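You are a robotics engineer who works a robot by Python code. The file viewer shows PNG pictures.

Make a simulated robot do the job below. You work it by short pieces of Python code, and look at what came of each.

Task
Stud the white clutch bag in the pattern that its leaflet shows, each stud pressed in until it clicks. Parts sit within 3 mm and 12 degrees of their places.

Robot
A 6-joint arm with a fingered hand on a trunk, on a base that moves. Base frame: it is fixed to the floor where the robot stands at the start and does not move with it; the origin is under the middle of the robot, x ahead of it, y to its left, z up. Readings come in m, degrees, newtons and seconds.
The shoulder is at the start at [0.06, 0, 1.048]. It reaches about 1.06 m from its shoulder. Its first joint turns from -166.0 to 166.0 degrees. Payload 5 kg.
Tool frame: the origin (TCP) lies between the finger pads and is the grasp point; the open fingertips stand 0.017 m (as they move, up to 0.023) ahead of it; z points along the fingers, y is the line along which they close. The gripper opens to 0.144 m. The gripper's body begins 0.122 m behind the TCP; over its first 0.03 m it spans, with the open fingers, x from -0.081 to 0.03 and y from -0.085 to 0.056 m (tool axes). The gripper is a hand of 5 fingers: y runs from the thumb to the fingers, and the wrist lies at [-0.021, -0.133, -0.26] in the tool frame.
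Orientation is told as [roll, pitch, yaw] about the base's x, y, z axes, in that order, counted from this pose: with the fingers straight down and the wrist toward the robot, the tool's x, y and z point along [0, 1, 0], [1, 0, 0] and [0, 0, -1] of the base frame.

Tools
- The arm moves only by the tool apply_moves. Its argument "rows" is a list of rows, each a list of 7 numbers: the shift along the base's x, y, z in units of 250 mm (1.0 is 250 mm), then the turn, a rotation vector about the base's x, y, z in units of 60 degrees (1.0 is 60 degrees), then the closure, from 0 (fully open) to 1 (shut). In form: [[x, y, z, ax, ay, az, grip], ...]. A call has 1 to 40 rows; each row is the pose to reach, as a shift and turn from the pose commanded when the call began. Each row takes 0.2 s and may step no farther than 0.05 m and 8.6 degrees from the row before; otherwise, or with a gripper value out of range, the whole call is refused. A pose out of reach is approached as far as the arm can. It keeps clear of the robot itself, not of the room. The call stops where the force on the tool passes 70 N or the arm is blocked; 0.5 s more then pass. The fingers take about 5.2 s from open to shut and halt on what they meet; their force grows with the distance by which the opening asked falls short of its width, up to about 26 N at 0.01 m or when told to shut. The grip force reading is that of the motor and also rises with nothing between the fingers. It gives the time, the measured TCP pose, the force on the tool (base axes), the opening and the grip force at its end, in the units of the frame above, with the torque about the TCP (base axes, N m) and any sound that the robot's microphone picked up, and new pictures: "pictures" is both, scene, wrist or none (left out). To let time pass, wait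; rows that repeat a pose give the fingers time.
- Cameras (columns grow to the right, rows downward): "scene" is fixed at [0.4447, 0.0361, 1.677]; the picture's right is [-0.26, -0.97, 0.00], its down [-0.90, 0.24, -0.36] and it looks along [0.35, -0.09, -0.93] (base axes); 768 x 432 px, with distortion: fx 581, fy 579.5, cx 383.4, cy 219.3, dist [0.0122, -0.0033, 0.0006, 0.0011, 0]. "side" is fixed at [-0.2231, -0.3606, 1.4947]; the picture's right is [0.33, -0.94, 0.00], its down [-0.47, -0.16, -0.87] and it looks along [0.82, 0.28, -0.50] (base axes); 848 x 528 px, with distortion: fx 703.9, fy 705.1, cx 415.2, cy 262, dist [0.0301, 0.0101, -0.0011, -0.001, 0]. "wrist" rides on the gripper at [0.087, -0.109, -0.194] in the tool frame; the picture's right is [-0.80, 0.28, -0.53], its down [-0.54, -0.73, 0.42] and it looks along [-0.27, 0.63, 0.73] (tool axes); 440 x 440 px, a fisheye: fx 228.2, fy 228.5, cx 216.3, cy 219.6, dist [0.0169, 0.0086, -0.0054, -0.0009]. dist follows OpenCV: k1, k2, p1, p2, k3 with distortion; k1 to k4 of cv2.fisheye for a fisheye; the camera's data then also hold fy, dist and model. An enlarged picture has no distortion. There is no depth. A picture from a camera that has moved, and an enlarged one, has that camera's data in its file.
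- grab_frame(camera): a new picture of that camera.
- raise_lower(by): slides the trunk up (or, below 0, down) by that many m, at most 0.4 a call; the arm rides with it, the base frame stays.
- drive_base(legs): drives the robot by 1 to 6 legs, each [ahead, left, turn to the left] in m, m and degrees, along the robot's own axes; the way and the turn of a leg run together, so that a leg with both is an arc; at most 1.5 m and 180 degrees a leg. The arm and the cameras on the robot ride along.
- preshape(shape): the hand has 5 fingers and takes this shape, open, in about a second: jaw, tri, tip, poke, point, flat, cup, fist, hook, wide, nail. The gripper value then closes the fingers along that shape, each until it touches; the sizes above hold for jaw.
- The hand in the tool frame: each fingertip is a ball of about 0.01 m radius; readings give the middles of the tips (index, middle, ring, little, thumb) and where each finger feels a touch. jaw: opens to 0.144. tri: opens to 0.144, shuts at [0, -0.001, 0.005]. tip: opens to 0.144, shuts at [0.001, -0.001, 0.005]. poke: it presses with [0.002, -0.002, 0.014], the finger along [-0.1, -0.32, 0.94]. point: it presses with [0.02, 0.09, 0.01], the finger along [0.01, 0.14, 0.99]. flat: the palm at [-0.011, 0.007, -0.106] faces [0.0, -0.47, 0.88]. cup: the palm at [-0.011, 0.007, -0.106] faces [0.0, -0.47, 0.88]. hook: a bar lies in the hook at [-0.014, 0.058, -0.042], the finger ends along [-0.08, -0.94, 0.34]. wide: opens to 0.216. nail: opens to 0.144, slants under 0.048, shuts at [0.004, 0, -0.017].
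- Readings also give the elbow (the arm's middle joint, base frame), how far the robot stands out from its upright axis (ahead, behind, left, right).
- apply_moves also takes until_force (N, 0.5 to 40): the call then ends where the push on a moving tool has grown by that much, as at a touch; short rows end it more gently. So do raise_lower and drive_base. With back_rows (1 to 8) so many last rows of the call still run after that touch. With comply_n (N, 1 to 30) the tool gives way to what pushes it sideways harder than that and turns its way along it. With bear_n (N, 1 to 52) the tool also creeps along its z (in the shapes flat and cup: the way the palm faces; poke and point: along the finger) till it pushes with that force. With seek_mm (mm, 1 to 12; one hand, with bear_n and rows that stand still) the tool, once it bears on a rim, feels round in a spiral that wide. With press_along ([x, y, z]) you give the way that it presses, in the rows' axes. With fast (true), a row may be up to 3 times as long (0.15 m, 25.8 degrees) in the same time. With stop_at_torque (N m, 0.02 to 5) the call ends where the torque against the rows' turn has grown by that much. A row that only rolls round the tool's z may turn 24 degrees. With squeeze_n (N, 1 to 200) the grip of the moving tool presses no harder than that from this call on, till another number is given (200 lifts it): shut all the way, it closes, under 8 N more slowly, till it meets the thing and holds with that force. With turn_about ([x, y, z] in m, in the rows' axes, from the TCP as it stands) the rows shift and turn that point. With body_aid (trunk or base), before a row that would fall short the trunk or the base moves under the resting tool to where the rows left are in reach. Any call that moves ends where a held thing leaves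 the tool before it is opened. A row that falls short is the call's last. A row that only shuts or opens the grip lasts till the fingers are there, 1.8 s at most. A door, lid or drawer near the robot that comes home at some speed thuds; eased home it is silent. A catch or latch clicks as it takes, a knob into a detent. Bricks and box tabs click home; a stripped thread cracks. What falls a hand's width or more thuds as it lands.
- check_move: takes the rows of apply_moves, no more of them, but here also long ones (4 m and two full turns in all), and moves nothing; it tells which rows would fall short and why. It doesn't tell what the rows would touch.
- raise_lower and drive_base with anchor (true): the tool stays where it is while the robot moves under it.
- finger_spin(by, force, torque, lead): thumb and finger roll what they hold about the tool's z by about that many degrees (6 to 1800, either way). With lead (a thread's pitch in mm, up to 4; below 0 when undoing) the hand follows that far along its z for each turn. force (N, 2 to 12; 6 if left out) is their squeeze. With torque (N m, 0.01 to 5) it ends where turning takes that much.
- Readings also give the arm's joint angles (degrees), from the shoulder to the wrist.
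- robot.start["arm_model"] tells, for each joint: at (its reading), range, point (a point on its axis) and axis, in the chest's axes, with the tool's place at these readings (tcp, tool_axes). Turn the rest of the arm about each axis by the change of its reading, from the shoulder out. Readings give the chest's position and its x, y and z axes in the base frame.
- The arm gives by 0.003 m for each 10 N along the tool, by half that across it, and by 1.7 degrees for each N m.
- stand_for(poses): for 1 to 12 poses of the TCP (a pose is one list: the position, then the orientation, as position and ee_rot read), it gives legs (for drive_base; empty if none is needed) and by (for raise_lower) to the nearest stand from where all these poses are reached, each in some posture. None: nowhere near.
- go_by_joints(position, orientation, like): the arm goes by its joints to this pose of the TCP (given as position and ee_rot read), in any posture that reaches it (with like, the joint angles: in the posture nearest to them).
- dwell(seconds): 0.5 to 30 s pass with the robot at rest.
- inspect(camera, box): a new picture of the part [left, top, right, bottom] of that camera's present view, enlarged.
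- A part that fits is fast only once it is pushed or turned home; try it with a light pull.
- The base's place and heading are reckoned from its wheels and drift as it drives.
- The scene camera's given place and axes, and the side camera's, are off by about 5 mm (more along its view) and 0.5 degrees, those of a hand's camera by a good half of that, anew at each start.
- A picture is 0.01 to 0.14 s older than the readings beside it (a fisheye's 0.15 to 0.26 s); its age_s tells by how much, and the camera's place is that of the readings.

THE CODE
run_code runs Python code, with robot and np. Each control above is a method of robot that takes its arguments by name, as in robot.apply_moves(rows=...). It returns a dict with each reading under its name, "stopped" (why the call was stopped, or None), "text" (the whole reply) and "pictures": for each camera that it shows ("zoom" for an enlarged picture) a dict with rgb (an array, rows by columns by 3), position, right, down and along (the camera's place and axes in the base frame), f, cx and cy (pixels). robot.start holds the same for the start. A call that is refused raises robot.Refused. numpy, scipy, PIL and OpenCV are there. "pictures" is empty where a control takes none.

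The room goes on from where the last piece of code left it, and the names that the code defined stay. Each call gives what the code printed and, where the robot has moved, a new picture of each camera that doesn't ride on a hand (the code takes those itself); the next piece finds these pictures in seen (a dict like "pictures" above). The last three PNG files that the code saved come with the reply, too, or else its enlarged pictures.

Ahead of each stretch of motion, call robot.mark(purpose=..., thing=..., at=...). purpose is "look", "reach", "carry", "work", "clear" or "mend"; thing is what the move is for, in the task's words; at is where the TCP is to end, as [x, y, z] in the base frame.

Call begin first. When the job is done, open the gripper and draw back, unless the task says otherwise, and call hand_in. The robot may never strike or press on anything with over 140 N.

Request:
begin()

```text
The code runs in /workdir/runs/start0.
time_s: 0.0
position: [0.5578, 0.0274, 1.0568]
ee_rot: [0.0, 0.0, -0.1]
force: [0.3, 0.2, 0.4]
ft_torque: [0.03, 0.04, 0.0]
finger_gap: 0.1437
grasp_force: 0.0
shape: jaw
fingertips: [[0.0091, 0.081, 0.0049], [-0.0162, 0.0831, 0.0059], [-0.0388, 0.083, -0.0002], [-0.061, 0.0791, -0.0256], [-0.0002, -0.0833, 0.0039]]
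joint angles: [-1.1, -12.7, 0.0, 120.0, -11.8, 41.5, -9.0]
elbow: [0.0232, -0.0013, 1.4008]
trunk travel left (down, up): [-0.457, 0.133]
robot x, y, heading: [-0.0018, 0.0011, -0.1]
stands out: [0.666, 0.319, 0.319, 0.319]
chest position: [0.0006, 0.0004, 1.048]
chest axes: [[1.0, 0.0, -0.0005], [0.0, 1.0, -0.0004], [0.0005, 0.0004, 1.0]]
at 0 s; pictures: scene, side
```

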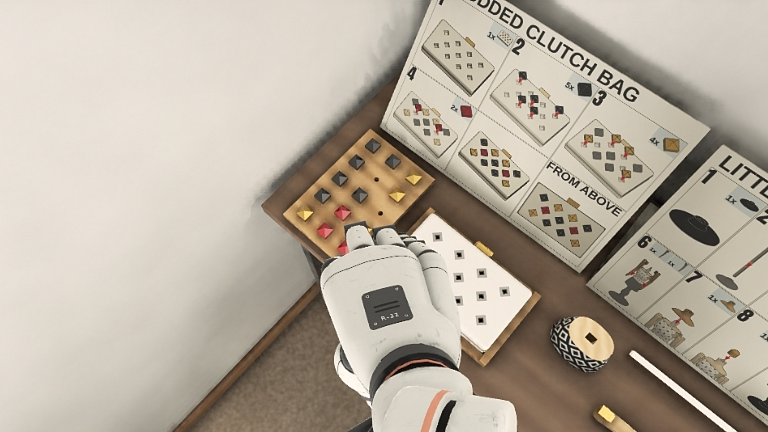

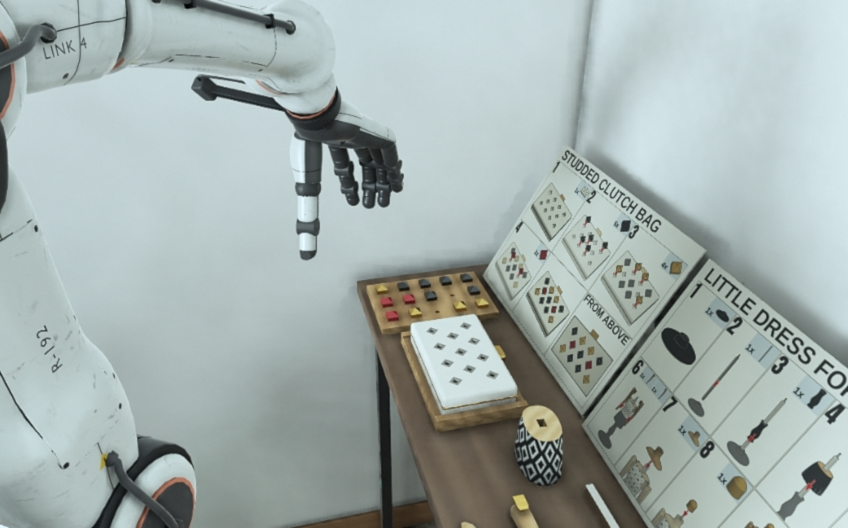

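```python
from PIL import Image
import cv2
print(robot.start.keys())
print(robot.start['arm_model'])
for k,p in robot.start['pictures'].items():
    print(k,{a:b for a,b in p.items() if a!='rgb'})
r=robot.inspect(camera='scene',box=[500,150,630,270]); z1=r['pictures']['zoom']
print({a:b for a,b in z1.items() if a!='rgb'}, z1['rgb'].shape)
r=robot.inspect(camera='scene',box=[380,0,720,280]); z2=r['pictures']['zoom']
r=robot.inspect(camera='side',box=[350,260,550,440]); z3=r['pictures']['zoom']
```

```text
dict_keys(['stopped', 'text', 'time_s', 'position', 'ee_rot', 'force', 'ft_torque', 'finger_gap', 'grasp_force', 'shape', 'fingertips', 'joint angles', 'elbow', 'trunk travel left (down, up)', 'robot x, y, heading', 'stands out', 'chest position', 'chest axes', 'pictures', 'arm_model'])
{'at': [-1.05, -12.67, 0.0, 119.95, -11.81, 41.49, -9.0], 'range': [[-164.0, 164.0], [-84.0, 118.0], [0.0, 0.0], [2.0, 147.0], [-164.0, 164.0], [-164.0, 164.0], [-172.0, 172.0]], 'point': [[0.0596, -0.0004, -0.1714], [0.0595, -0.0005, 0.0003], [0.0362, -0.0009, 0.1038], [0.0199, -0.0013, 0.354], [0.1569, 0.0012, 0.3524], [0.4233, 0.0061, 0.2696], [0.4654, 0.0062, 0.2137]], 'axis': [[0.0005, 0.0004, -1.0], [-0.0184, 0.9998, 0.0004], [0.0, 0.0, 0.0], [-0.0184, 0.9998, 0.0004], [0.9548, 0.0177, -0.2966], [0.4094, 0.8554, -0.3173], [0.6022, 0.0004, -0.7983]], 'slides': [False, False, False, False, False, False, False], 'tcp': [0.5567, 0.0275, 0.0095], 'tool_axes': [[0.0001, 1.0, 0.0005], [1.0, -0.0001, 0.0005], [0.0005, 0.0005, -1.0]]}
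scene {'position': array([0.4447, 0.0361, 1.677 ]), 'right': array([-0.2553, -0.9669,  0.    ]), 'down': array([-0.9026,  0.2384, -0.3584]), 'along': array([ 0.3465, -0.0915, -0.9336]), 'f': 581.0, 'cx': 383.4, 'cy': 219.3, 'fy': 579.5, 'dist': array([ 0.0122, -0.0033,  0.0006,  0.0011,  0.    ]), 'model': 'radial', 'age_s': 0.098}
wrist {'position': array([0.4477, 0.1165, 1.2501]), 'right': array([ 0.2843, -0.7954,  0.5351]), 'down': array([-0.7264, -0.543 , -0.4212]), 'along': array([ 0.6257, -0.269 , -0.7323]), 'f': 228.2, 'cx': 216.3, 'cy': 219.6, 'fy': 228.5, 'dist': array([ 0.0169,  0.0086, -0.0054, -0.0009]), 'model': 'fisheye', 'age_s': 0.178}
side {'position': array([-0.2231, -0.3606,  1.4947]), 'right': array([ 0.3278, -0.9447,  0.    ]), 'down': array([-0.4733, -0.1642, -0.8654]), 'along': array([ 0.8176,  0.2837, -0.501 ]), 'f': 703.9, 'cx': 415.2, 'cy': 262.0, 'fy': 705.1, 'dist': array([ 0.0301,  0.0101, -0.0011, -0.001 ,  0.    ]), 'model': 'radial', 'age_s': 0.107}
{'position': array([0.4447, 0.0361, 1.677 ]), 'right': array([-0.2553, -0.9669,  0.    ]), 'down': array([-0.9026,  0.2384, -0.3584]), 'along': array([ 0.3465, -0.0915, -0.9336]), 'f': 2103.8, 'cx': -271.9, 'cy': 251.3, 'age_s': 0.098} (435, 768, 3)
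at 0 s; pictures: 002_zoom.png, 003_zoom.png, 004_zoom.png
```

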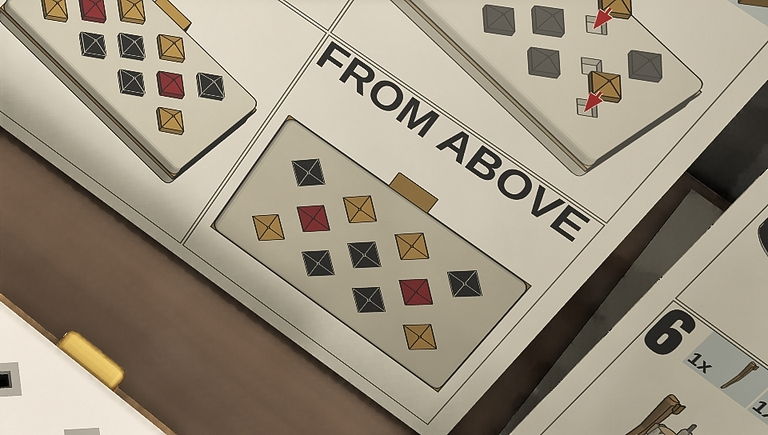

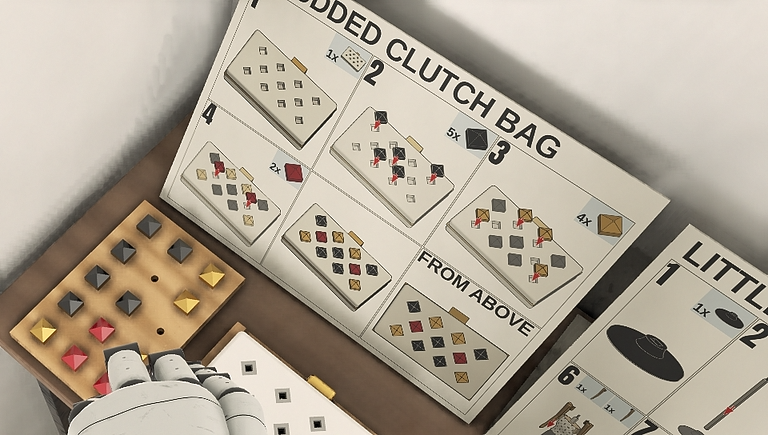

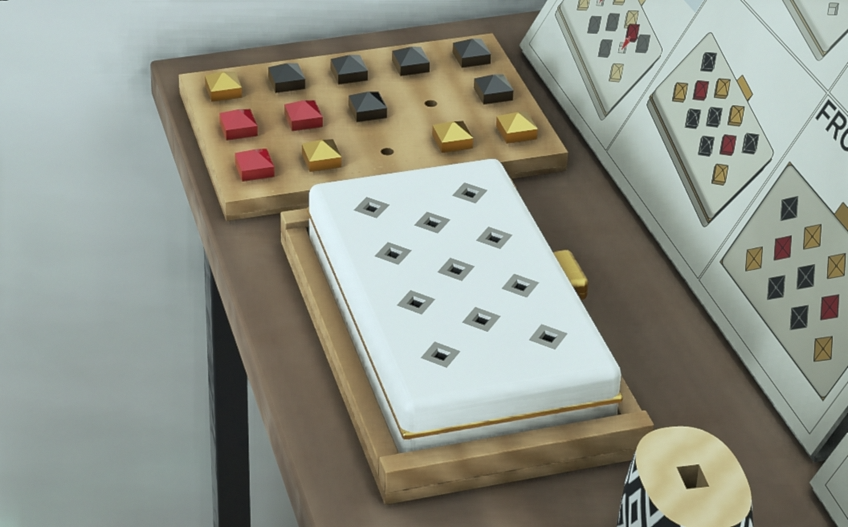

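```python
def zoom(cam,box,name=None):
    r=robot.inspect(camera=cam,box=box); z=r['pictures']['zoom']
    if name: Image.fromarray(z['rgb']).save(name)
    return z
zs_tray=zoom('side',[360,262,505,342],'a.png')
zs_bag=zoom('side',[395,305,535,400],'b.png')
zc_tray=zoom('scene',[275,120,445,270],'c.png')
```

```text
at 0 s; pictures: a.png, b.png, c.png
```

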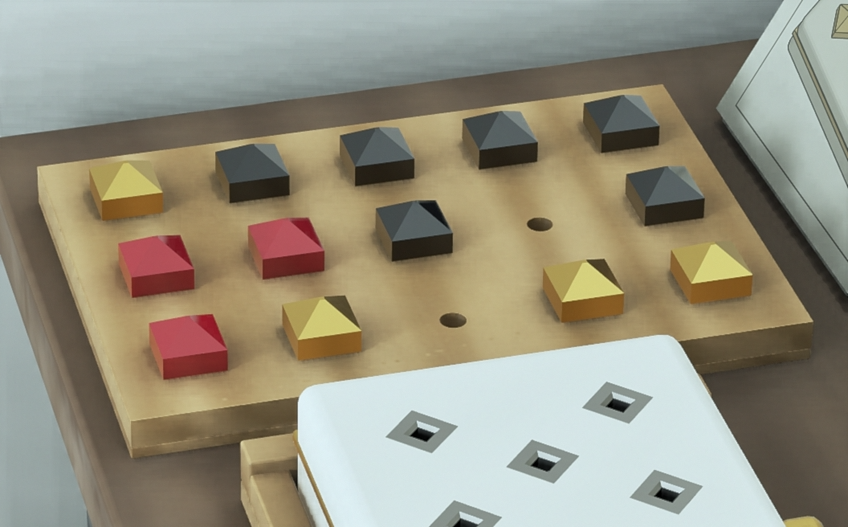

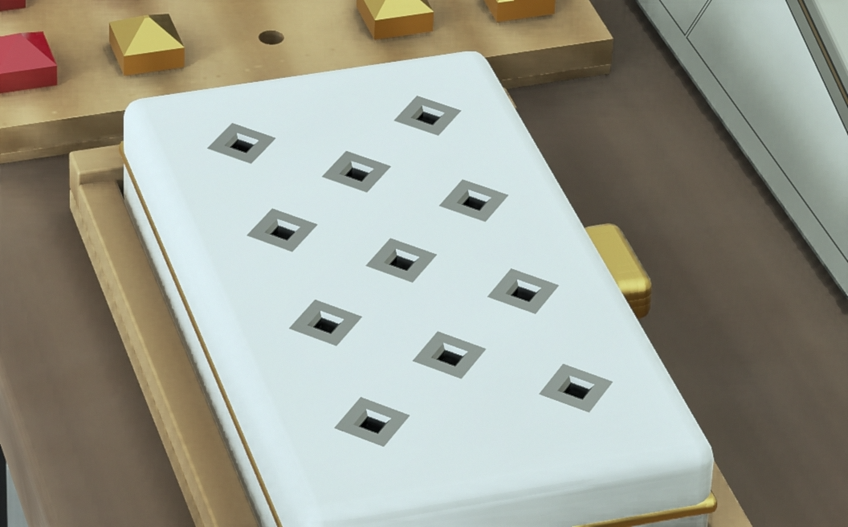

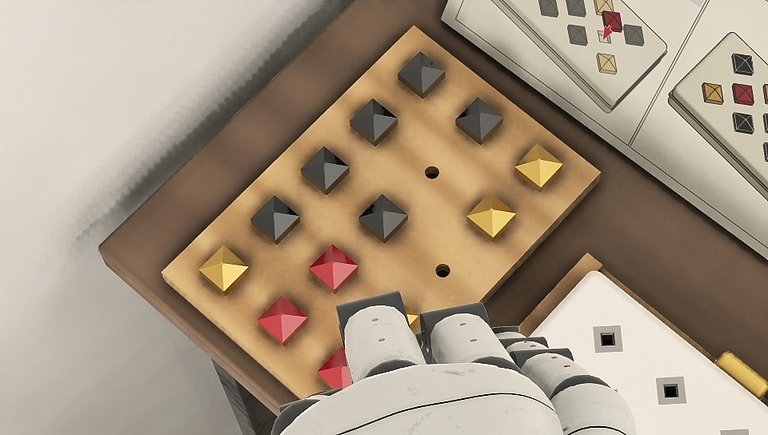

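```python
w=robot.grab_frame(camera='wrist')['pictures']['wrist']
Image.fromarray(w['rgb']).resize((880,880),Image.LANCZOS).save('a.png')
zoom('scene',[480,50,700,200],'b.png')
zc_bag=zoom('scene',[400,200,550,370],'c.png')
```

```text
at 0 s; pictures: a.png, b.png, c.png
```

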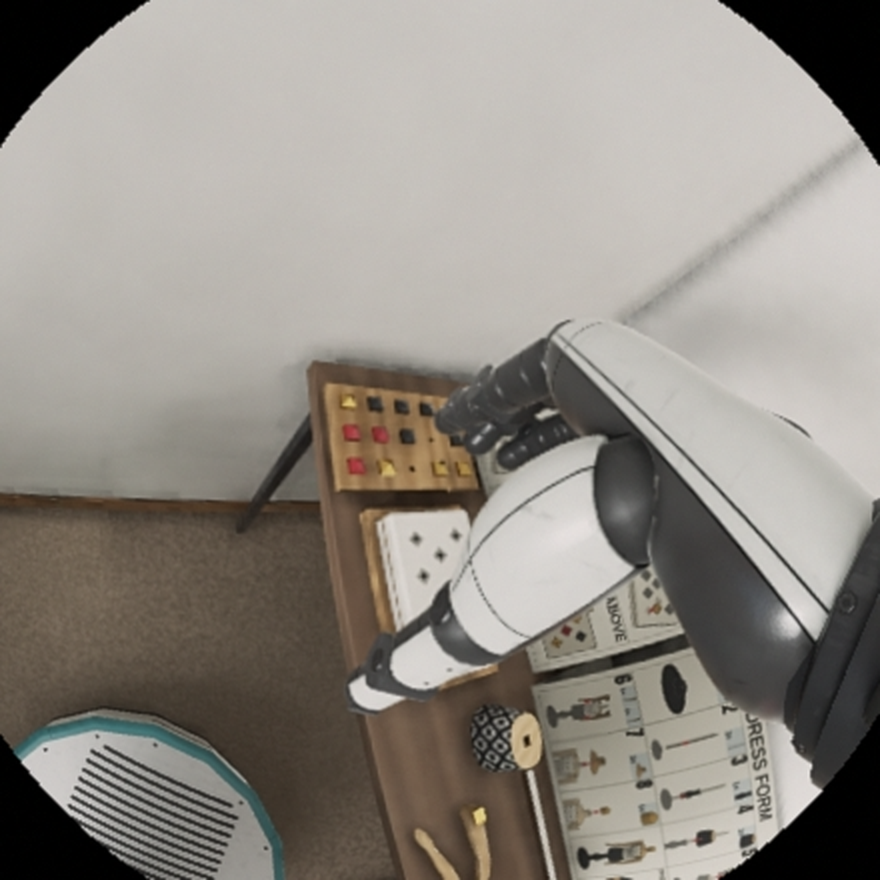

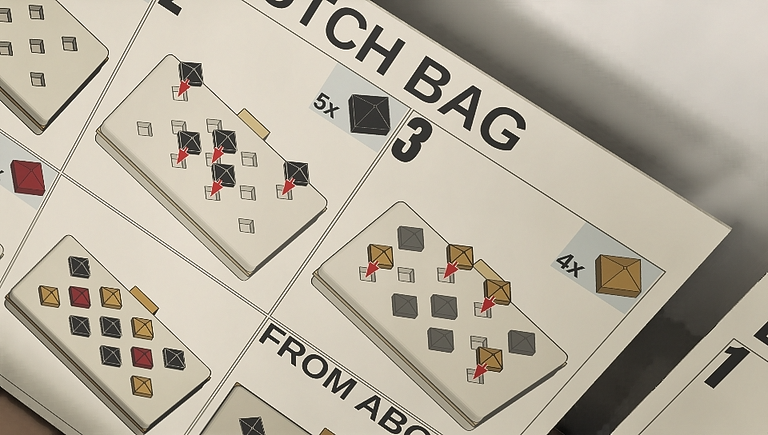

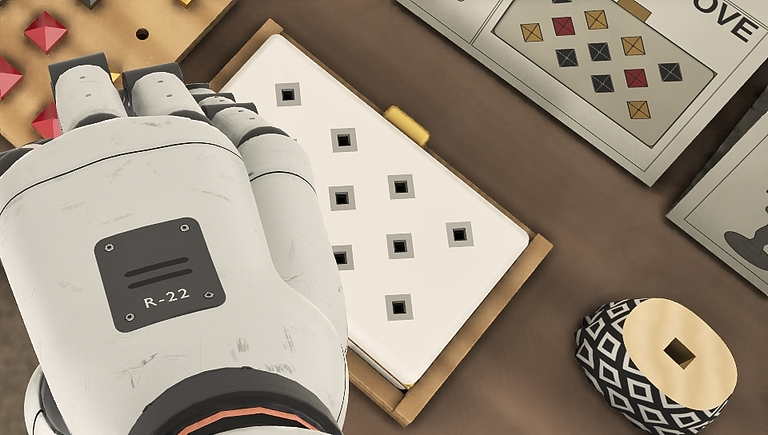

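```python
from scipy import ndimage as ndi
from scipy.optimize import least_squares
from scipy.spatial.transform import Rotation as Rot
def ray(c,u,v):
    if c.get('model')=='fisheye':
        K=np.array([[c['f'],0,c['cx']],[0,c['fy'],c['cy']],[0,0,1]])
        x,y=cv2.fisheye.undistortPoints(np.array([[[u,v]]],float),K,np.array(c['dist']))[0,0]
    elif 'dist' in c:
        K=np.array([[c['f'],0,c['cx']],[0,c['fy'],c['cy']],[0,0,1]])
        x,y=cv2.undistortPoints(np.array([[[u,v]]],float),K,np.array(c['dist']))[0,0]
    else:
        x=(u-c['cx'])/c['f']; y=(v-c['cy'])/c['f']
    d=x*np.array(c['right'])+y*np.array(c['down'])+np.array(c['along'])
    return np.array(c['position']),d/np.linalg.norm(d)
def proj(c,P):
    P=np.atleast_2d(P)-np.array(c['position'])
    X=np.stack([P@c['right'],P@c['down'],P@c['along']],1)
    if c.get('model')=='fisheye':
        K=np.array([[c['f'],0,c['cx']],[0,c['fy'],c['cy']],[0,0,1]])
        return cv2.fisheye.projectPoints(X[None],np.zeros(3),np.zeros(3),K,np.array(c['dist']))[0][0]
    if 'dist' in c:
        K=np.array([[c['f'],0,c['cx']],[0,c['fy'],c['cy']],[0,0,1]])
        return cv2.projectPoints(X,np.zeros(3),np.zeros(3),K,np.array(c['dist']))[0][:,0]
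    return np.stack([c['f']*X[:,0]/X[:,2]+c['cx'],c['f']*X[:,1]/X[:,2]+c['cy']],1)
def tri(rays):
    A=np.zeros((3,3));b=np.zeros(3)
    for o,d in rays:
        M=np.eye(3)-np.outer(d,d);A+=M;b+=M@o
    P=np.linalg.solve(A,b)
    return P,[np.linalg.norm(np.cross(P-o,d)) for o,d in rays]
def onz(c,u,v,z):
    o,d=ray(c,u,v); return o+d*(z-o[2])/d[2]
def sockets(z,seeds,R=45):
    g=z['rgb'].astype(float).mean(2); out=[]
    for (u,v) in seeds:
        u=int(u);v=int(v)
        y0=max(v-R,0);x0=max(u-R,0)
        p=g[y0:v+R,x0:u+R]
        wv=np.percentile(p,85)
        m=ndi.binary_fill_holes(p<wv*0.82)
        l,n=ndi.label(m); k=l[v-y0,u-x0]
        ys,xs=np.nonzero(l==k)
        out.append((xs.mean()+x0,ys.mean()+y0,len(xs),np.stack([xs+x0,ys+y0],1)))
    return out
# names: A row (clasp side) 0..3, B middle 0..2, C front 0..3
seeds_s={'A0':(427,115),'A1':(474,201),'A2':(523,291),'A3':(576,388),'B0':(356,172),'B1':(401,260),'B2':(449,355),'C0':(241,143),'C1':(282,230),'C2':(325,322),'C3':(372,421)}
seeds_c={'A0':(288,94),'A1':(343,140),'A2':(401,186),'A3':(459,234),'B2':(400,246),'C3':(398,307)}
Ss=dict(zip(seeds_s,sockets(zs_bag,seeds_s.values())))
Sc=dict(zip(seeds_c,sockets(zc_bag,seeds_c.values(),R=20)))
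for k in Sc:
    P,e=tri([ray(zs_bag,*Ss[k][:2]),ray(zc_bag,*Sc[k][:2])])
    print(k,P.round(4),np.round(e,4),Ss[k][2],Sc[k][2])
zc_t1=zoom('scene',[305,125,433,197],'a.png')
zc_t2=zoom('scene',[280,180,408,252],'b.png')
```

```text
A0 [ 0.7153 -0.1234  0.8134] [0.0006 0.0006] 1467 553
A1 [ 0.6784 -0.1477  0.8136] [0.0005 0.0005] 1613 574
A2 [ 0.6416 -0.1721  0.8137] [0.0004 0.0004] 1783 594
A3 [ 0.6047 -0.1964  0.8138] [0.0003 0.0003] 1970 611
B2 [ 0.607  -0.16    0.8139] [0.0004 0.0004] 1904 617
C3 [ 0.5725 -0.1479  0.8141] [0.0004 0.0004] 2045 656
at 0 s; pictures: a.png, b.png
```

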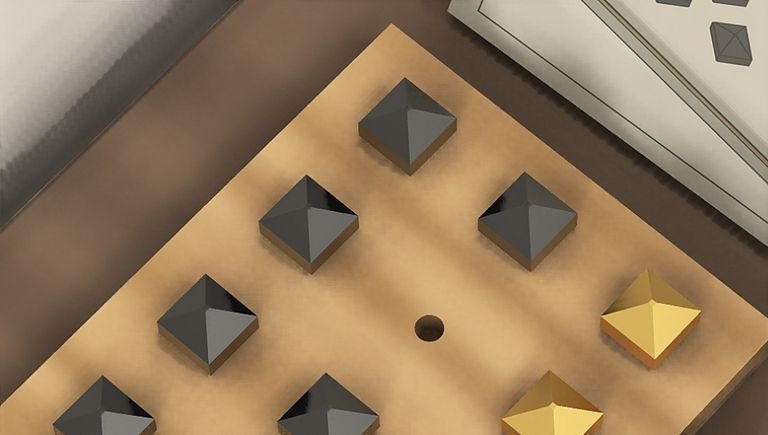

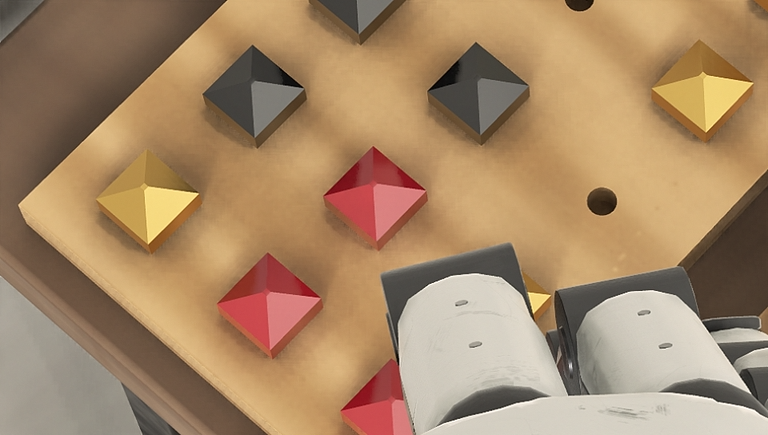

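```python
def T(a,pa,b,pb): 
    P,e=tri([ray(a,*pa),ray(b,*pb)]); return P.round(4),round(e[0]*2,4)
print('hole1',T(zc_t1,(429,328),zs_tray,(539.5,224.5)))
print('hole2',T(zc_t2,(601.5,201),zs_tray,(453,320)))
print('tray corner far',T(zc_t1,(391,23),zs_tray,(663,85)))
print('tray corner near-left',T(zc_t2,(19,206),zs_tray,(38,167)))
print('tray corner right',T(zc_tray,(601,173),zs_tray,(813,322)))
def crop(z,box,s,name):
    im=Image.fromarray(z['rgb']).crop(box); im=im.resize((im.width*s,im.height*s),Image.BICUBIC); im.save(name)
crop(zs_tray,(530,220,770,340),4,'a.png')
crop(zc_t1,(580,250,720,390),6,'b.png')
crop(zs_bag,(320,380,430,460),8,'c.png')
```

```text
hole1 (array([ 0.8531, -0.0602,  0.7764]), np.float64(0.0016))
hole2 (array([ 0.791 , -0.0506,  0.777 ]), np.float64(0.0018))
tray corner far (array([ 0.9523, -0.0745,  0.7754]), np.float64(0.002))
tray corner near-left (array([0.831 , 0.1057, 0.7772]), np.float64(0.0028))
tray corner right (array([ 0.8269, -0.1564,  0.7767]), np.float64(0.0015))
at 0 s; pictures: a.png, b.png, c.png
```

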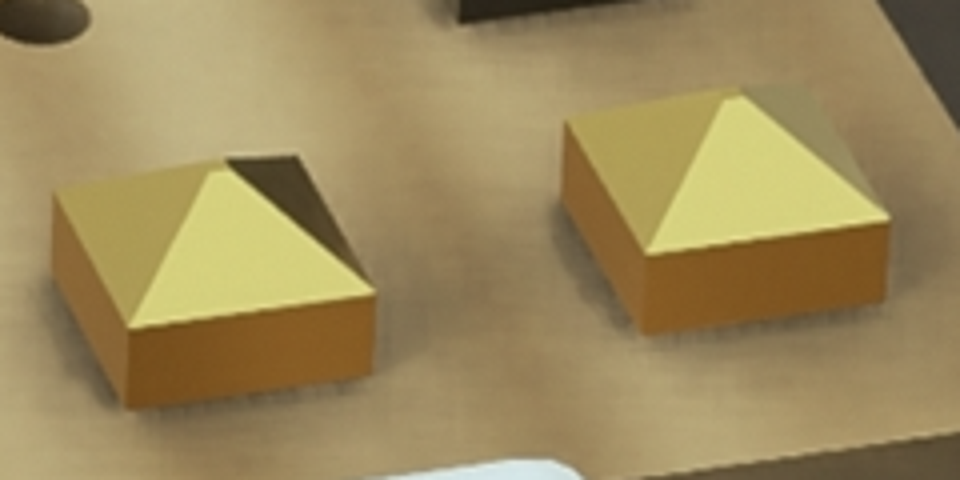

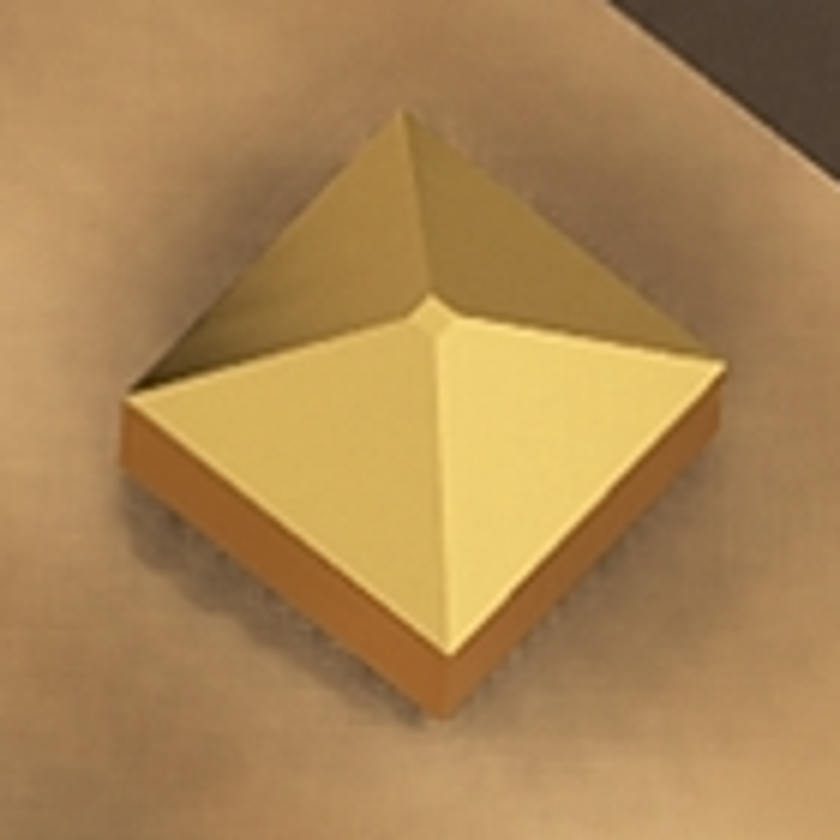

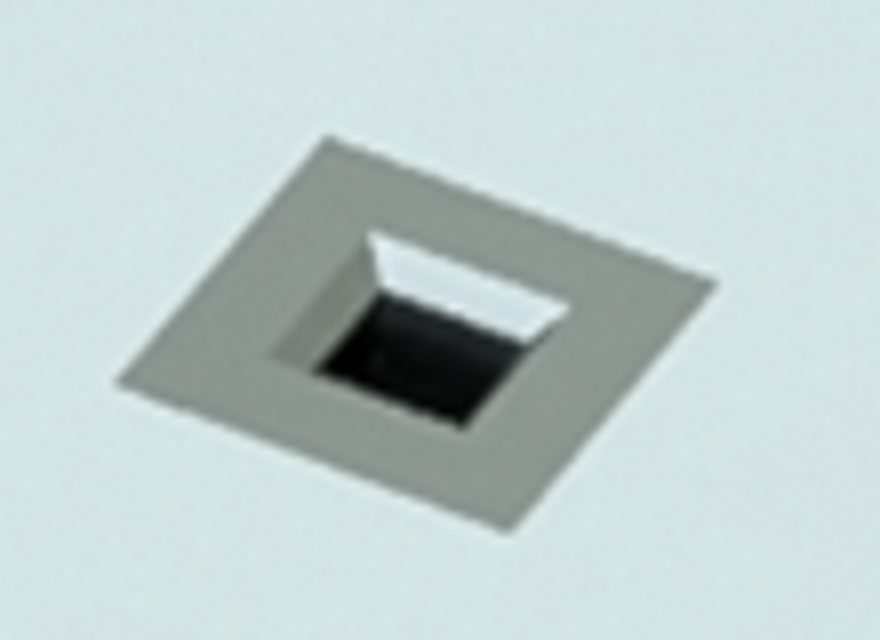

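```python
def cc(box,s,U,V): return (box[0]+(U+.5)/s-.5, box[1]+(V+.5)/s-.5)
sb=lambda U,V:cc((530,220),4,U,V); cb=lambda U,V:cc((580,250),6,U,V)
pts={}
for n,s_,c_ in [('tl',(565,122),(124,398)),('tf',(645,254),(449,657)),('tr',(890,218),(727,367)),('bf',(643,336),(443,724)),('br',(886,300),(720,430)),('apex',(733,94),(433,316))]:
    pts[n],e=T(zs_tray,sb(*s_),zc_t1,cb(*c_)); print(n,pts[n],e)
for a,b in [('tf','tl'),('tf','tr')]:
    d=pts[b]-pts[a]; print(np.linalg.norm(d),np.degrees(np.arctan2(d[1],d[0])))
kb=lambda U,V:cc((320,380),8,U,V)
o=[onz(zs_bag,*kb(*p),0.8141) for p in [(326,134),(721,284),(510,536),(112,383)]]
for i in range(4):
    d=o[(i+1)%4]-o[i]; print('outer',np.linalg.norm(d),np.degrees(np.arctan2(d[1],d[0])))
o=[onz(zs_bag,*kb(*p),0.8141) for p in [(367,230),(571,306),(466,432),(265,355)]]
for i in range(4):
    d=o[(i+1)%4]-o[i]; print('mouth',np.linalg.norm(d),np.degrees(np.arctan2(d[1],d[0])))
o=[onz(zs_bag,*kb(*p),0.812) for p in [(381,290),(528,345)]];print(np.linalg.norm(o[1]-o[0]))
SK={k:onz(zs_bag,*Ss[k][:2],0.8137) for k in Ss}
for k in SK: print(k,SK[k].round(4))
# leaflet corners, table
print('leaflet TR',T(robot.start['pictures']['scene'],(711,129),robot.start['pictures']['side'],(707,251)))
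print('leaflet BR',T(robot.start['pictures']['scene'],(580,272),robot.start['pictures']['side'],(583,415)))
print('leaflet BL',T(robot.start['pictures']['scene'],(380,127),robot.start['pictures']['side'],(483,275)))
print('table corner',T(robot.start['pictures']['scene'],(262,204),robot.start['pictures']['side'],(357,281)))
print('dress form top',T(robot.start['pictures']['scene'],(592,338),robot.start['pictures']['side'],(541,423)))
```

```text
tl [ 0.8407 -0.1069  0.7842] 0.0013
tf [ 0.8237 -0.1179  0.7849] 0.0013
tr [ 0.8347 -0.1347  0.7849] 0.0013
bf [ 0.8237 -0.1181  0.7772] 0.0014
br [ 0.835  -0.1348  0.7772] 0.0011
apex [ 0.8379 -0.1209  0.7915] 0.0014
0.020260552805883673 32.9052429229879
0.020080836635957167 -56.78474850626275
outer 0.015146179518057882 -102.20540917660506
outer 0.015162500750901366 168.2313578769474
outer 0.015143863080017195 77.84550305979423
outer 0.015175974851215248 -11.760261543976906
mouth 0.007766666412751791 -101.61675962688696
mouth 0.007586926069983588 168.49373719365875
mouth 0.007663077258661809 77.83986934547598
mouth 0.007515174736893432 -10.712778237070234
0.005605839354329576
A0 [ 0.7155 -0.1239  0.8137]
A1 [ 0.6787 -0.1481  0.8137]
A2 [ 0.6419 -0.1724  0.8137]
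A3 [ 0.6051 -0.1966  0.8137]
B0 [ 0.6811 -0.1118  0.8137]
B1 [ 0.6444 -0.136   0.8137]
B2 [ 0.6076 -0.1603  0.8137]
C0 [ 0.6836 -0.0755  0.8137]
C1 [ 0.6468 -0.0997  0.8137]
C2 [ 0.61   -0.1239  0.8137]
C3 [ 0.5732 -0.1482  0.8137]
leaflet TR (array([ 0.699 , -0.4605,  1.0265]), np.float64(0.0006))
leaflet BR (array([ 0.6124, -0.336 ,  0.7695]), np.float64(0.0001))
leaflet BL (array([ 0.9548, -0.0934,  0.7693]), np.float64(0.0029))
table corner (array([0.8646, 0.1393, 0.7614]), np.float64(0.0003))
dress form top (array([ 0.5036, -0.2881,  0.8348]), np.float64(0.0021))
at 0 s; pictures: none, as the robot has not moved
```

```python
zh1=zoom('side',[270,120,430,270],'a.png')
zh2=zoom('wrist',[160,170,320,370],'b.png')
sc=robot.start['pictures']['scene']; sd=robot.start['pictures']['side']
es=np.array([np.cos(np.radians(33.3)),np.sin(np.radians(33.3)),0]); en=np.array([-es[1],es[0],0])
for p in [(190,431),(320,294)]:
    P=onz(sc,*p,0); print(P.round(3),P@es)
for p in [(5,253),(150,256)]:
    P=onz(w,*p,0); print(P.round(3),P@es)
print(robot.stand_for(poses=[[0.64,-0.136,0.83,0,0,78.3],[0.64,-0.136,0.83,0,0,-11.7],[0.92,-0.07,0.78,0,0,33.3],[0.92,-0.07,0.78,0,0,-56.7],[0.82,0.08,0.78,0,0,33.3]])['text'])
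```

```text
[0.606 0.535 0.   ] 0.8005579800700283
[0.886 0.113 0.   ] 0.8027069029700298
[0.535 0.657 0.   ] 0.8079761535626329
[ 0.993 -0.038  0.   ] 0.8091844735892981
legs: [[0.15, -0.075, 0.0]]
by: 0.0
at 0 s; pictures: scene, side, a.png, b.png
```

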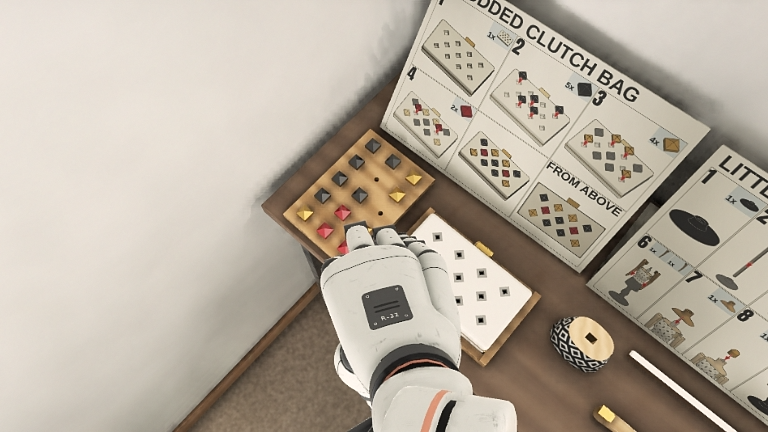

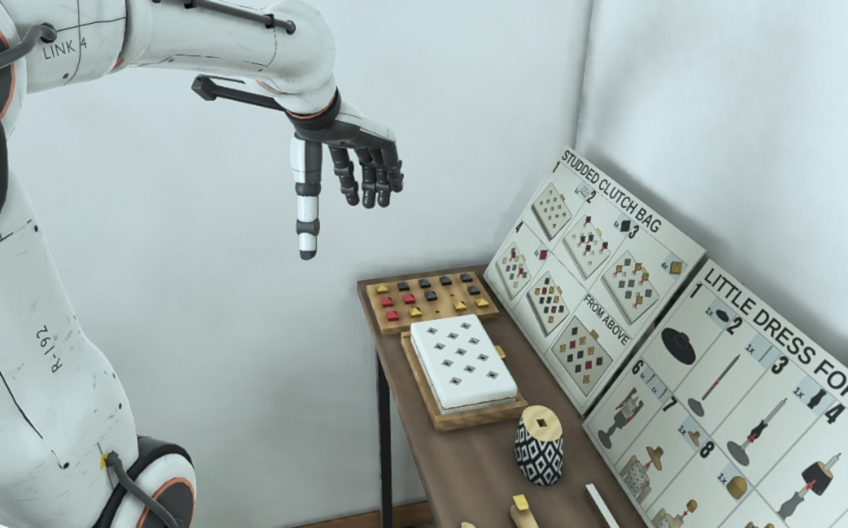

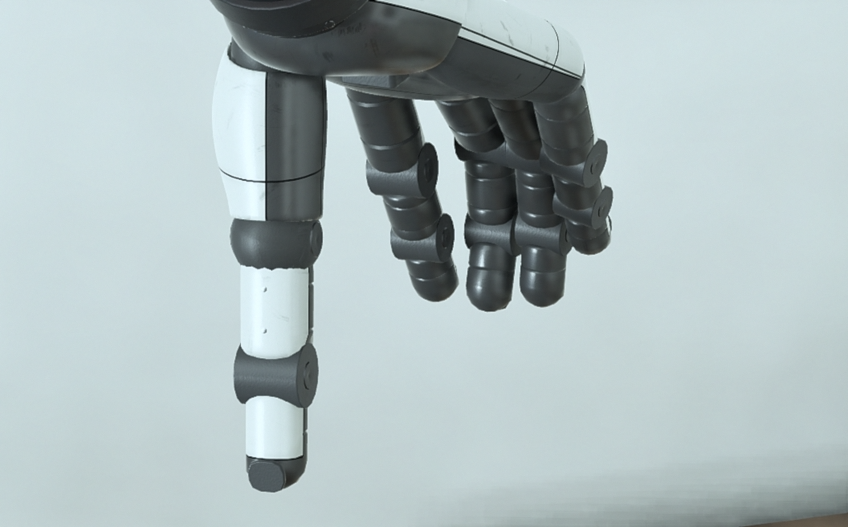

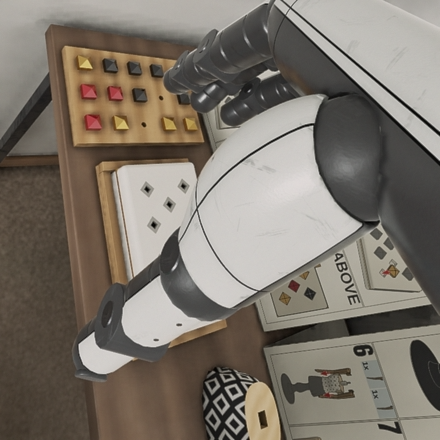

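```python
# apex pixels
ap={'K04':(zc_t1,(407.5,108.5)),'K03':(zc_t1,(307,207)),'K02':(zc_t1,(205,308.5)),'K14':(zc_t1,(528.5,205)),'G24':(zc_t1,(651.7,302.2)),
'G00':(zc_t2,(144.5,186.5)),'K01':(zc_t2,(252,80)),'K12':(zc_t2,(479,77)),'G23':(zc_t2,(704,74)),'R11':(zc_t2,(374,183)),'R10':(zc_t2,(267.5,291))}
ST={k:onz(c,*p,0.7912) for k,(c,p) in ap.items()}
for k in ST: print(k,ST[k].round(4),round(ST[k]@es,4),round(ST[k]@en,4))
p0=np.array(robot.start['position'])
def chk(P,yaw,p0=p0,y0=-0.1):
    r=robot.check_move(rows=[list((np.array(P)-p0)/0.25)+[0,0,(yaw-y0)/60,0.7]])
    return r['text']
for k in ['K04','K03','K02','K14','G24','G00']:
    for y in (33.3,-56.7):
        print(k,y,chk([*ST[k][:2],0.78],y))
for y in (-11.7,78.3): print(y,chk([0.715,-0.124,0.82],y))
```

```text
K04 [ 0.9145 -0.0693  0.7912] 0.7263 -0.5601
K03 [ 0.8913 -0.0339  0.7912] 0.7263 -0.5177
K02 [0.8678 0.0013 0.7912] 0.726 -0.4753
K14 [ 0.8759 -0.0948  0.7912] 0.68 -0.5601
G24 [ 0.8377 -0.1203  0.7912] 0.6341 -0.5604
G00 [0.8211 0.0714 0.7912] 0.7255 -0.3911
K01 [0.8447 0.036  0.7912] 0.7258 -0.4336
K12 [ 0.8295 -0.025   0.7912] 0.6796 -0.4763
G23 [ 0.8145 -0.0855  0.7912] 0.6338 -0.5186
R11 [0.8061 0.0104 0.7912] 0.6795 -0.4339
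R10 [0.7828 0.0456 0.7912] 0.6793 -0.3917
K04 33.3 would fall short: row 1 (row 1: the arm is stretched; short by 0.004 m and 0.0 degrees; no clear posture reaches the last pose from here; it does with the base 0.1 m ahead and 0.0 to the left; it does with the tool turned by [-3.0, -15.0, 0.0] degrees about the base axes; with body_aid the robot looks for a place from which the rows are in reach)
fingertips at the last pose, as now bent (base frame): [[0.977, -0.017, 0.776], [0.991, -0.037, 0.775], [1.005, -0.056, 0.781], [1.014, -0.076, 0.807], [0.845, -0.114, 0.778]]
K04 -56.7 every row is in reach
fingertips at the last pose, as now bent (base frame): [[0.966, -0.131, 0.776], [0.946, -0.146, 0.775], [0.927, -0.159, 0.781], [0.907, -0.169, 0.807], [0.868, 0.001, 0.778]]
K03 33.3 every row is in reach
fingertips at the last pose, as now bent (base frame): [[0.953, 0.019, 0.776], [0.968, -0.002, 0.775], [0.982, -0.02, 0.781], [0.991, -0.04, 0.807], [0.821, -0.079, 0.778]]
K03 -56.7 every row is in reach
fingertips at the last pose, as now bent (base frame): [[0.943, -0.096, 0.776], [0.923, -0.111, 0.775], [0.904, -0.124, 0.781], [0.884, -0.134, 0.807], [0.845, 0.036, 0.778]]
K02 33.3 every row is in reach
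fingertips at the last pose, as now bent (base frame): [[0.93, 0.054, 0.776], [0.945, 0.034, 0.775], [0.958, 0.015, 0.781], [0.968, -0.005, 0.807], [0.798, -0.044, 0.778]]
K02 -56.7 every row is in reach
fingertips at the last pose, as now bent (base frame): [[0.919, -0.061, 0.776], [0.899, -0.075, 0.775], [0.88, -0.089, 0.781], [0.86, -0.098, 0.807], [0.822, 0.071, 0.778]]
K14 33.3 every row is in reach
fingertips at the last pose, as now bent (base frame): [[0.938, -0.042, 0.776], [0.953, -0.062, 0.775], [0.966, -0.081, 0.781], [0.976, -0.101, 0.807], [0.806, -0.14, 0.778]]
K14 -56.7 every row is in reach
fingertips at the last pose, as now bent (base frame): [[0.927, -0.157, 0.776], [0.907, -0.171, 0.775], [0.888, -0.185, 0.781], [0.868, -0.195, 0.807], [0.83, -0.025, 0.778]]
G24 33.3 every row is in reach
fingertips at the last pose, as now bent (base frame): [[0.9, -0.068, 0.776], [0.914, -0.088, 0.775], [0.928, -0.107, 0.781], [0.938, -0.127, 0.807], [0.768, -0.165, 0.778]]
G24 -56.7 every row is in reach
fingertips at the last pose, as now bent (base frame): [[0.889, -0.182, 0.776], [0.869, -0.197, 0.775], [0.85, -0.21, 0.781], [0.83, -0.22, 0.807], [0.791, -0.05, 0.778]]
G00 33.3 every row is in reach
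fingertips at the last pose, as now bent (base frame): [[0.883, 0.124, 0.776], [0.898, 0.104, 0.775], [0.911, 0.085, 0.781], [0.921, 0.065, 0.807], [0.751, 0.026, 0.778]]
G00 -56.7 every row is in reach
fingertips at the last pose, as now bent (base frame): [[0.873, 0.009, 0.776], [0.852, -0.005, 0.775], [0.834, -0.019, 0.781], [0.814, -0.028, 0.807], [0.775, 0.141, 0.778]]
-11.7 every row is in reach
fingertips at the last pose, as now bent (base frame): [[0.796, -0.131, 0.816], [0.792, -0.156, 0.815], [0.788, -0.178, 0.821], [0.781, -0.199, 0.847], [0.633, -0.107, 0.818]]
78.3 every row is in reach
fingertips at the last pose, as now bent (base frame): [[0.722, -0.042, 0.816], [0.747, -0.046, 0.815], [0.769, -0.05, 0.821], [0.79, -0.057, 0.847], [0.698, -0.205, 0.818]]
at 0 s; pictures: scene, side
```

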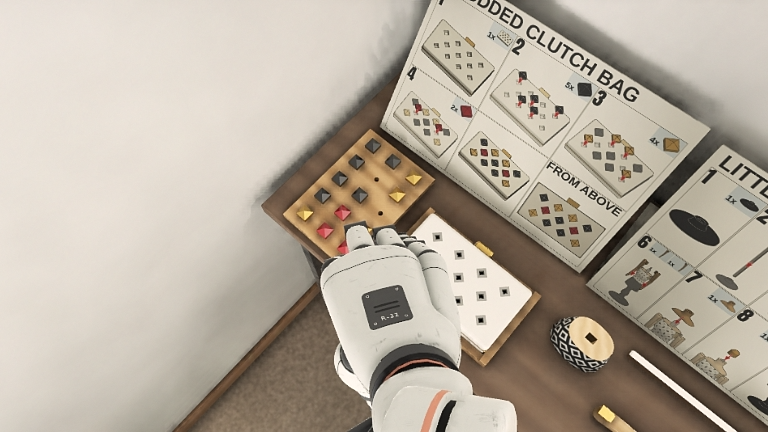

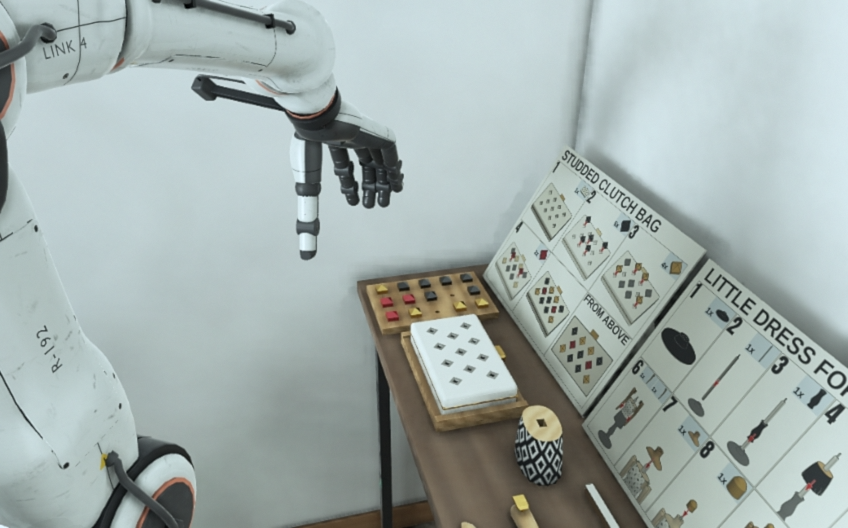

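```python
zw0_tray=zoom('wrist',[162,180,242,260],'a.png')
zw0_bag=zoom('wrist',[172,240,246,314],'b.png')
print({a:b for a,b in zw0_tray.items() if a!='rgb'})
r=robot.inspect(camera='wrist',box=[172,240,246,314]); print(r.keys()); print(r['text'])
# colours of the black studs (same facet in side view)
for n,p in {'K01':(256,163),'K02':(381,147),'K03':(504,131),'K04':(626,115),'K12':(419,221),'K14':(671,187),'R10':(160,256),'R11':(291,239),'R20':(193,336)}.items():
    print(n,zs_tray['rgb'][p[1]-2:p[1]+3,p[0]-4:p[0]+5].reshape(-1,3).mean(0).round(), zs_tray['rgb'][p[1]+22:p[1]+27,p[0]-4:p[0]+5].reshape(-1,3).mean(0).round())
```

```text
{'position': array([0.4477, 0.1165, 1.2501]), 'right': array([ 0.2843, -0.7954,  0.5351]), 'down': array([-0.7264, -0.543 , -0.4212]), 'along': array([ 0.6257, -0.269 , -0.7323]), 'f': 1221.5, 'cx': 299.2, 'cy': 217.4, 'age_s': 0.178}
dict_keys(['stopped', 'text', '5.46 times; it has an f, cx and cy of its own', 'pictures'])
5.46 times; it has an f, cx and cy of its own
K01 [70. 78. 78.] [41. 36. 26.]
K02 [85. 95. 96.] [36. 30. 20.]
K03 [87. 96. 97.] [37. 31. 21.]
K04 [86. 95. 96.] [42. 37. 26.]
K12 [88. 97. 98.] [36. 31. 21.]
K14 [88. 97. 99.] [40. 34. 24.]
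R10 [180.  79.  88.] [115.  43.  38.]
R11 [182.  84.  93.] [101.  35.  32.]
R20 [182.  82.  90.] [129.  45.  42.]
at 0 s; pictures: a.png, b.png
```

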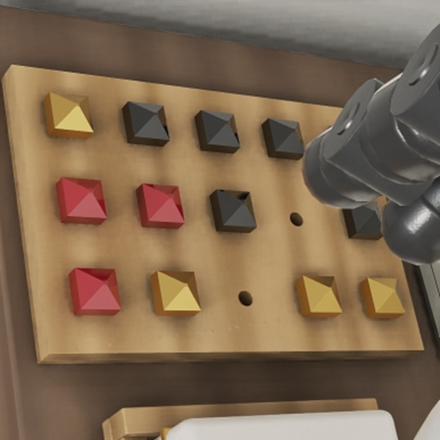

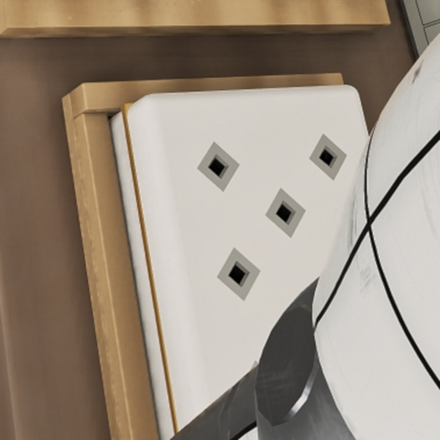

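```python
LAST=robot.start
def show(r,full=False):
    global LAST; LAST=r
    if full: print(r['text'])
    else:
        skip=('joint angles','elbow','trunk travel','robot x, y','stands out','chest','shape')
        print(' | '.join(l for l in r['text'].split('\n') if not l.startswith(skip)))
    return r
robot.mark(purpose='reach',thing='black stud',at=[0.8295,-0.025,0.792])
r=show(robot.preshape(shape='tip'),True)
```

```text
time_s: 0.9
position: [0.5574, 0.0278, 1.0582]
ee_rot: [-0.1, 0.0, -0.2]
force: [0.0, 0.0, 1.1]
ft_torque: [0.0, -0.06, -0.02]
finger_gap: 0.1399
grasp_force: 0.1
shape: tip
fingertips: [[0.0014, 0.0761, 0.0057], [-0.0132, -0.0046, -0.0595], [-0.0368, -0.0098, -0.0763], [-0.0519, -0.0129, -0.0787], [-0.0002, -0.0833, 0.0039]]
joint angles: [-1.0, -12.7, 0.0, 119.9, -12.0, 41.6, -8.9]
elbow: [0.0232, -0.0013, 1.4008]
trunk travel left (down, up): [-0.457, 0.133]
robot x, y, heading: [-0.0018, 0.0011, -0.1]
stands out: [0.647, 0.319, 0.319, 0.319]
chest position: [0.0006, 0.0004, 1.048]
chest axes: [[1.0, 0.0, -0.0004], [0.0, 1.0, -0.0004], [0.0004, 0.0004, 1.0]]
at 1 s; pictures: scene, side
```

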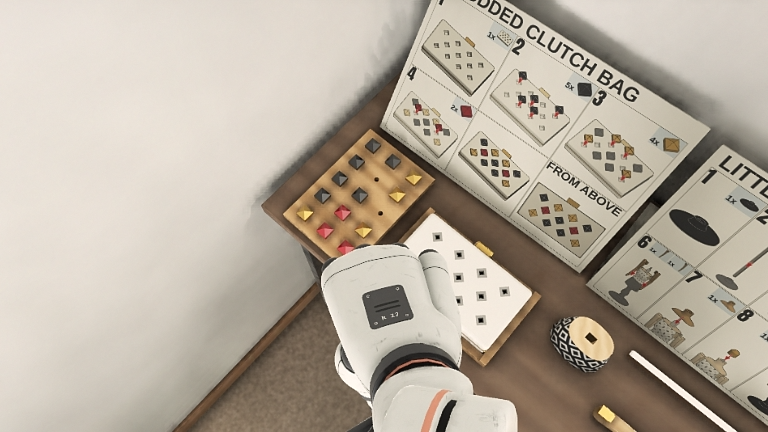

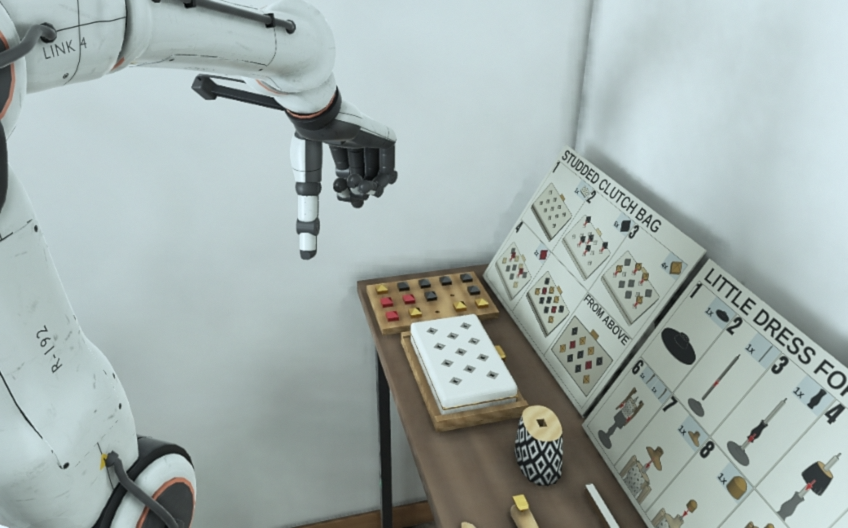

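```python
zc_t3=zoom('scene',[280,190,408,262])
zc_b1=zoom('scene',[400,215,528,287]); zc_b2=zoom('scene',[420,268,548,340])
R0=np.array([[0,1,0],[1,0,0],[0,0,-1.]]).T
def Rof(r): return Rot.from_euler('xyz',r['ee_rot'],degrees=True)
def toolR(r): return Rof(r).as_matrix()@R0
def tips(r):
    t=np.array(r['fingertips']); return np.array(r['position'])+(toolR(r)@t[[0,4]].T).T
CMD={'p':np.array(robot.start['position']),'R':Rof(robot.start)}
def smooth(t): return t*t*(3-2*t)
def bez(ctrl,t):
    c=[np.array(x,float) for x in ctrl]
    while len(c)>1: c=[a*(1-t)+b*t for a,b in zip(c[:-1],c[1:])]
    return c[0]
def run(poses,**kw):
    # poses: list of (p,Rotation,grip), absolute commanded
    rows=[list((p-CMD['p'])/0.25)+list((R*CMD['R'].inv()).as_rotvec(degrees=True)/60)+[float(g)] for p,R,g in poses]
    rows=[[float(x) for x in r] for r in rows]
    r=robot.apply_moves(rows=rows,**kw)
    if r['stopped'] or 'bear_n' in kw:
        CMD['p']=np.array(r['position']); CMD['R']=poses[-1][1]
    else:
        CMD['p']=np.array(poses[-1][0]); CMD['R']=poses[-1][1]
    return show(r)
def yawR(y): return Rot.from_euler('z',y,degrees=True)
def path(ctrl,R1,g,n,p0=None,Ra=None,ease=smooth):
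    p0=CMD['p'] if p0 is None else p0; Ra=CMD['R'] if Ra is None else Ra
    dv=(R1*Ra.inv()).as_rotvec()
    return [(bez([p0]+list(ctrl),ease(i/n)),Rot.from_rotvec(dv*ease(i/n))*Ra,g) for i in range(1,n+1)]
tgt=np.array([0.8295,-0.025,0.832])
r=run(path([[0.80,-0.02,0.95],tgt],yawR(33.3),0.79,21))
r1=r
print(r['joint angles'],r['chest position'],r['robot x, y, heading'])
w1=robot.grab_frame(camera='wrist')['pictures']['wrist']
def zat(cam,P,name=None,k=6):
    c={'scene':sc,'side':sd}.get(cam) or robot.grab_frame(camera='wrist')['pictures']['wrist']
    u,v=proj(c,P)[0]; H,W=c['rgb'].shape[:2]; a=W/k/2; b=H/k/2
    return zoom(cam,[int(round(u-a)),int(round(v-b)),int(round(u+a)),int(round(v+b))],name)
zw1=zat('wrist',[0.8295,-0.025,0.80],None,3)
Image.fromarray(zw1['rgb']).resize((880,880),Image.BICUBIC).save('a.png')
zs1=zat('side',[0.8295,-0.025,0.81],'b.png')
zc1=zat('scene',[0.8295,-0.025,0.81],'c.png')
```

```text
time_s: 6.3 | position: [0.8297, -0.024, 0.8316] | ee_rot: [0.0, 0.2, 33.1] | force: [0.2, 0.2, 0.0] | ft_torque: [0.01, 0.01, -0.05] | finger_gap: 0.0353 | grasp_force: 0.0 | fingertips: [[0.009, 0.0254, 0.0057], [-0.0204, -0.0048, -0.0659], [-0.0349, -0.0105, -0.0789], [-0.0525, -0.0119, -0.0875], [-0.0005, -0.028, 0.0037]] | joints allow a turn about the tool's z of: [20.0, -30.0]
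[9.7, 49.7, 0.0, 67.6, 26.6, 47.3, -80.4] [0.0022, -0.0013, 1.048] [-0.0018, 0.0011, -0.1]
at 6 s; pictures: scene, side, a.png, b.png, c.png
```

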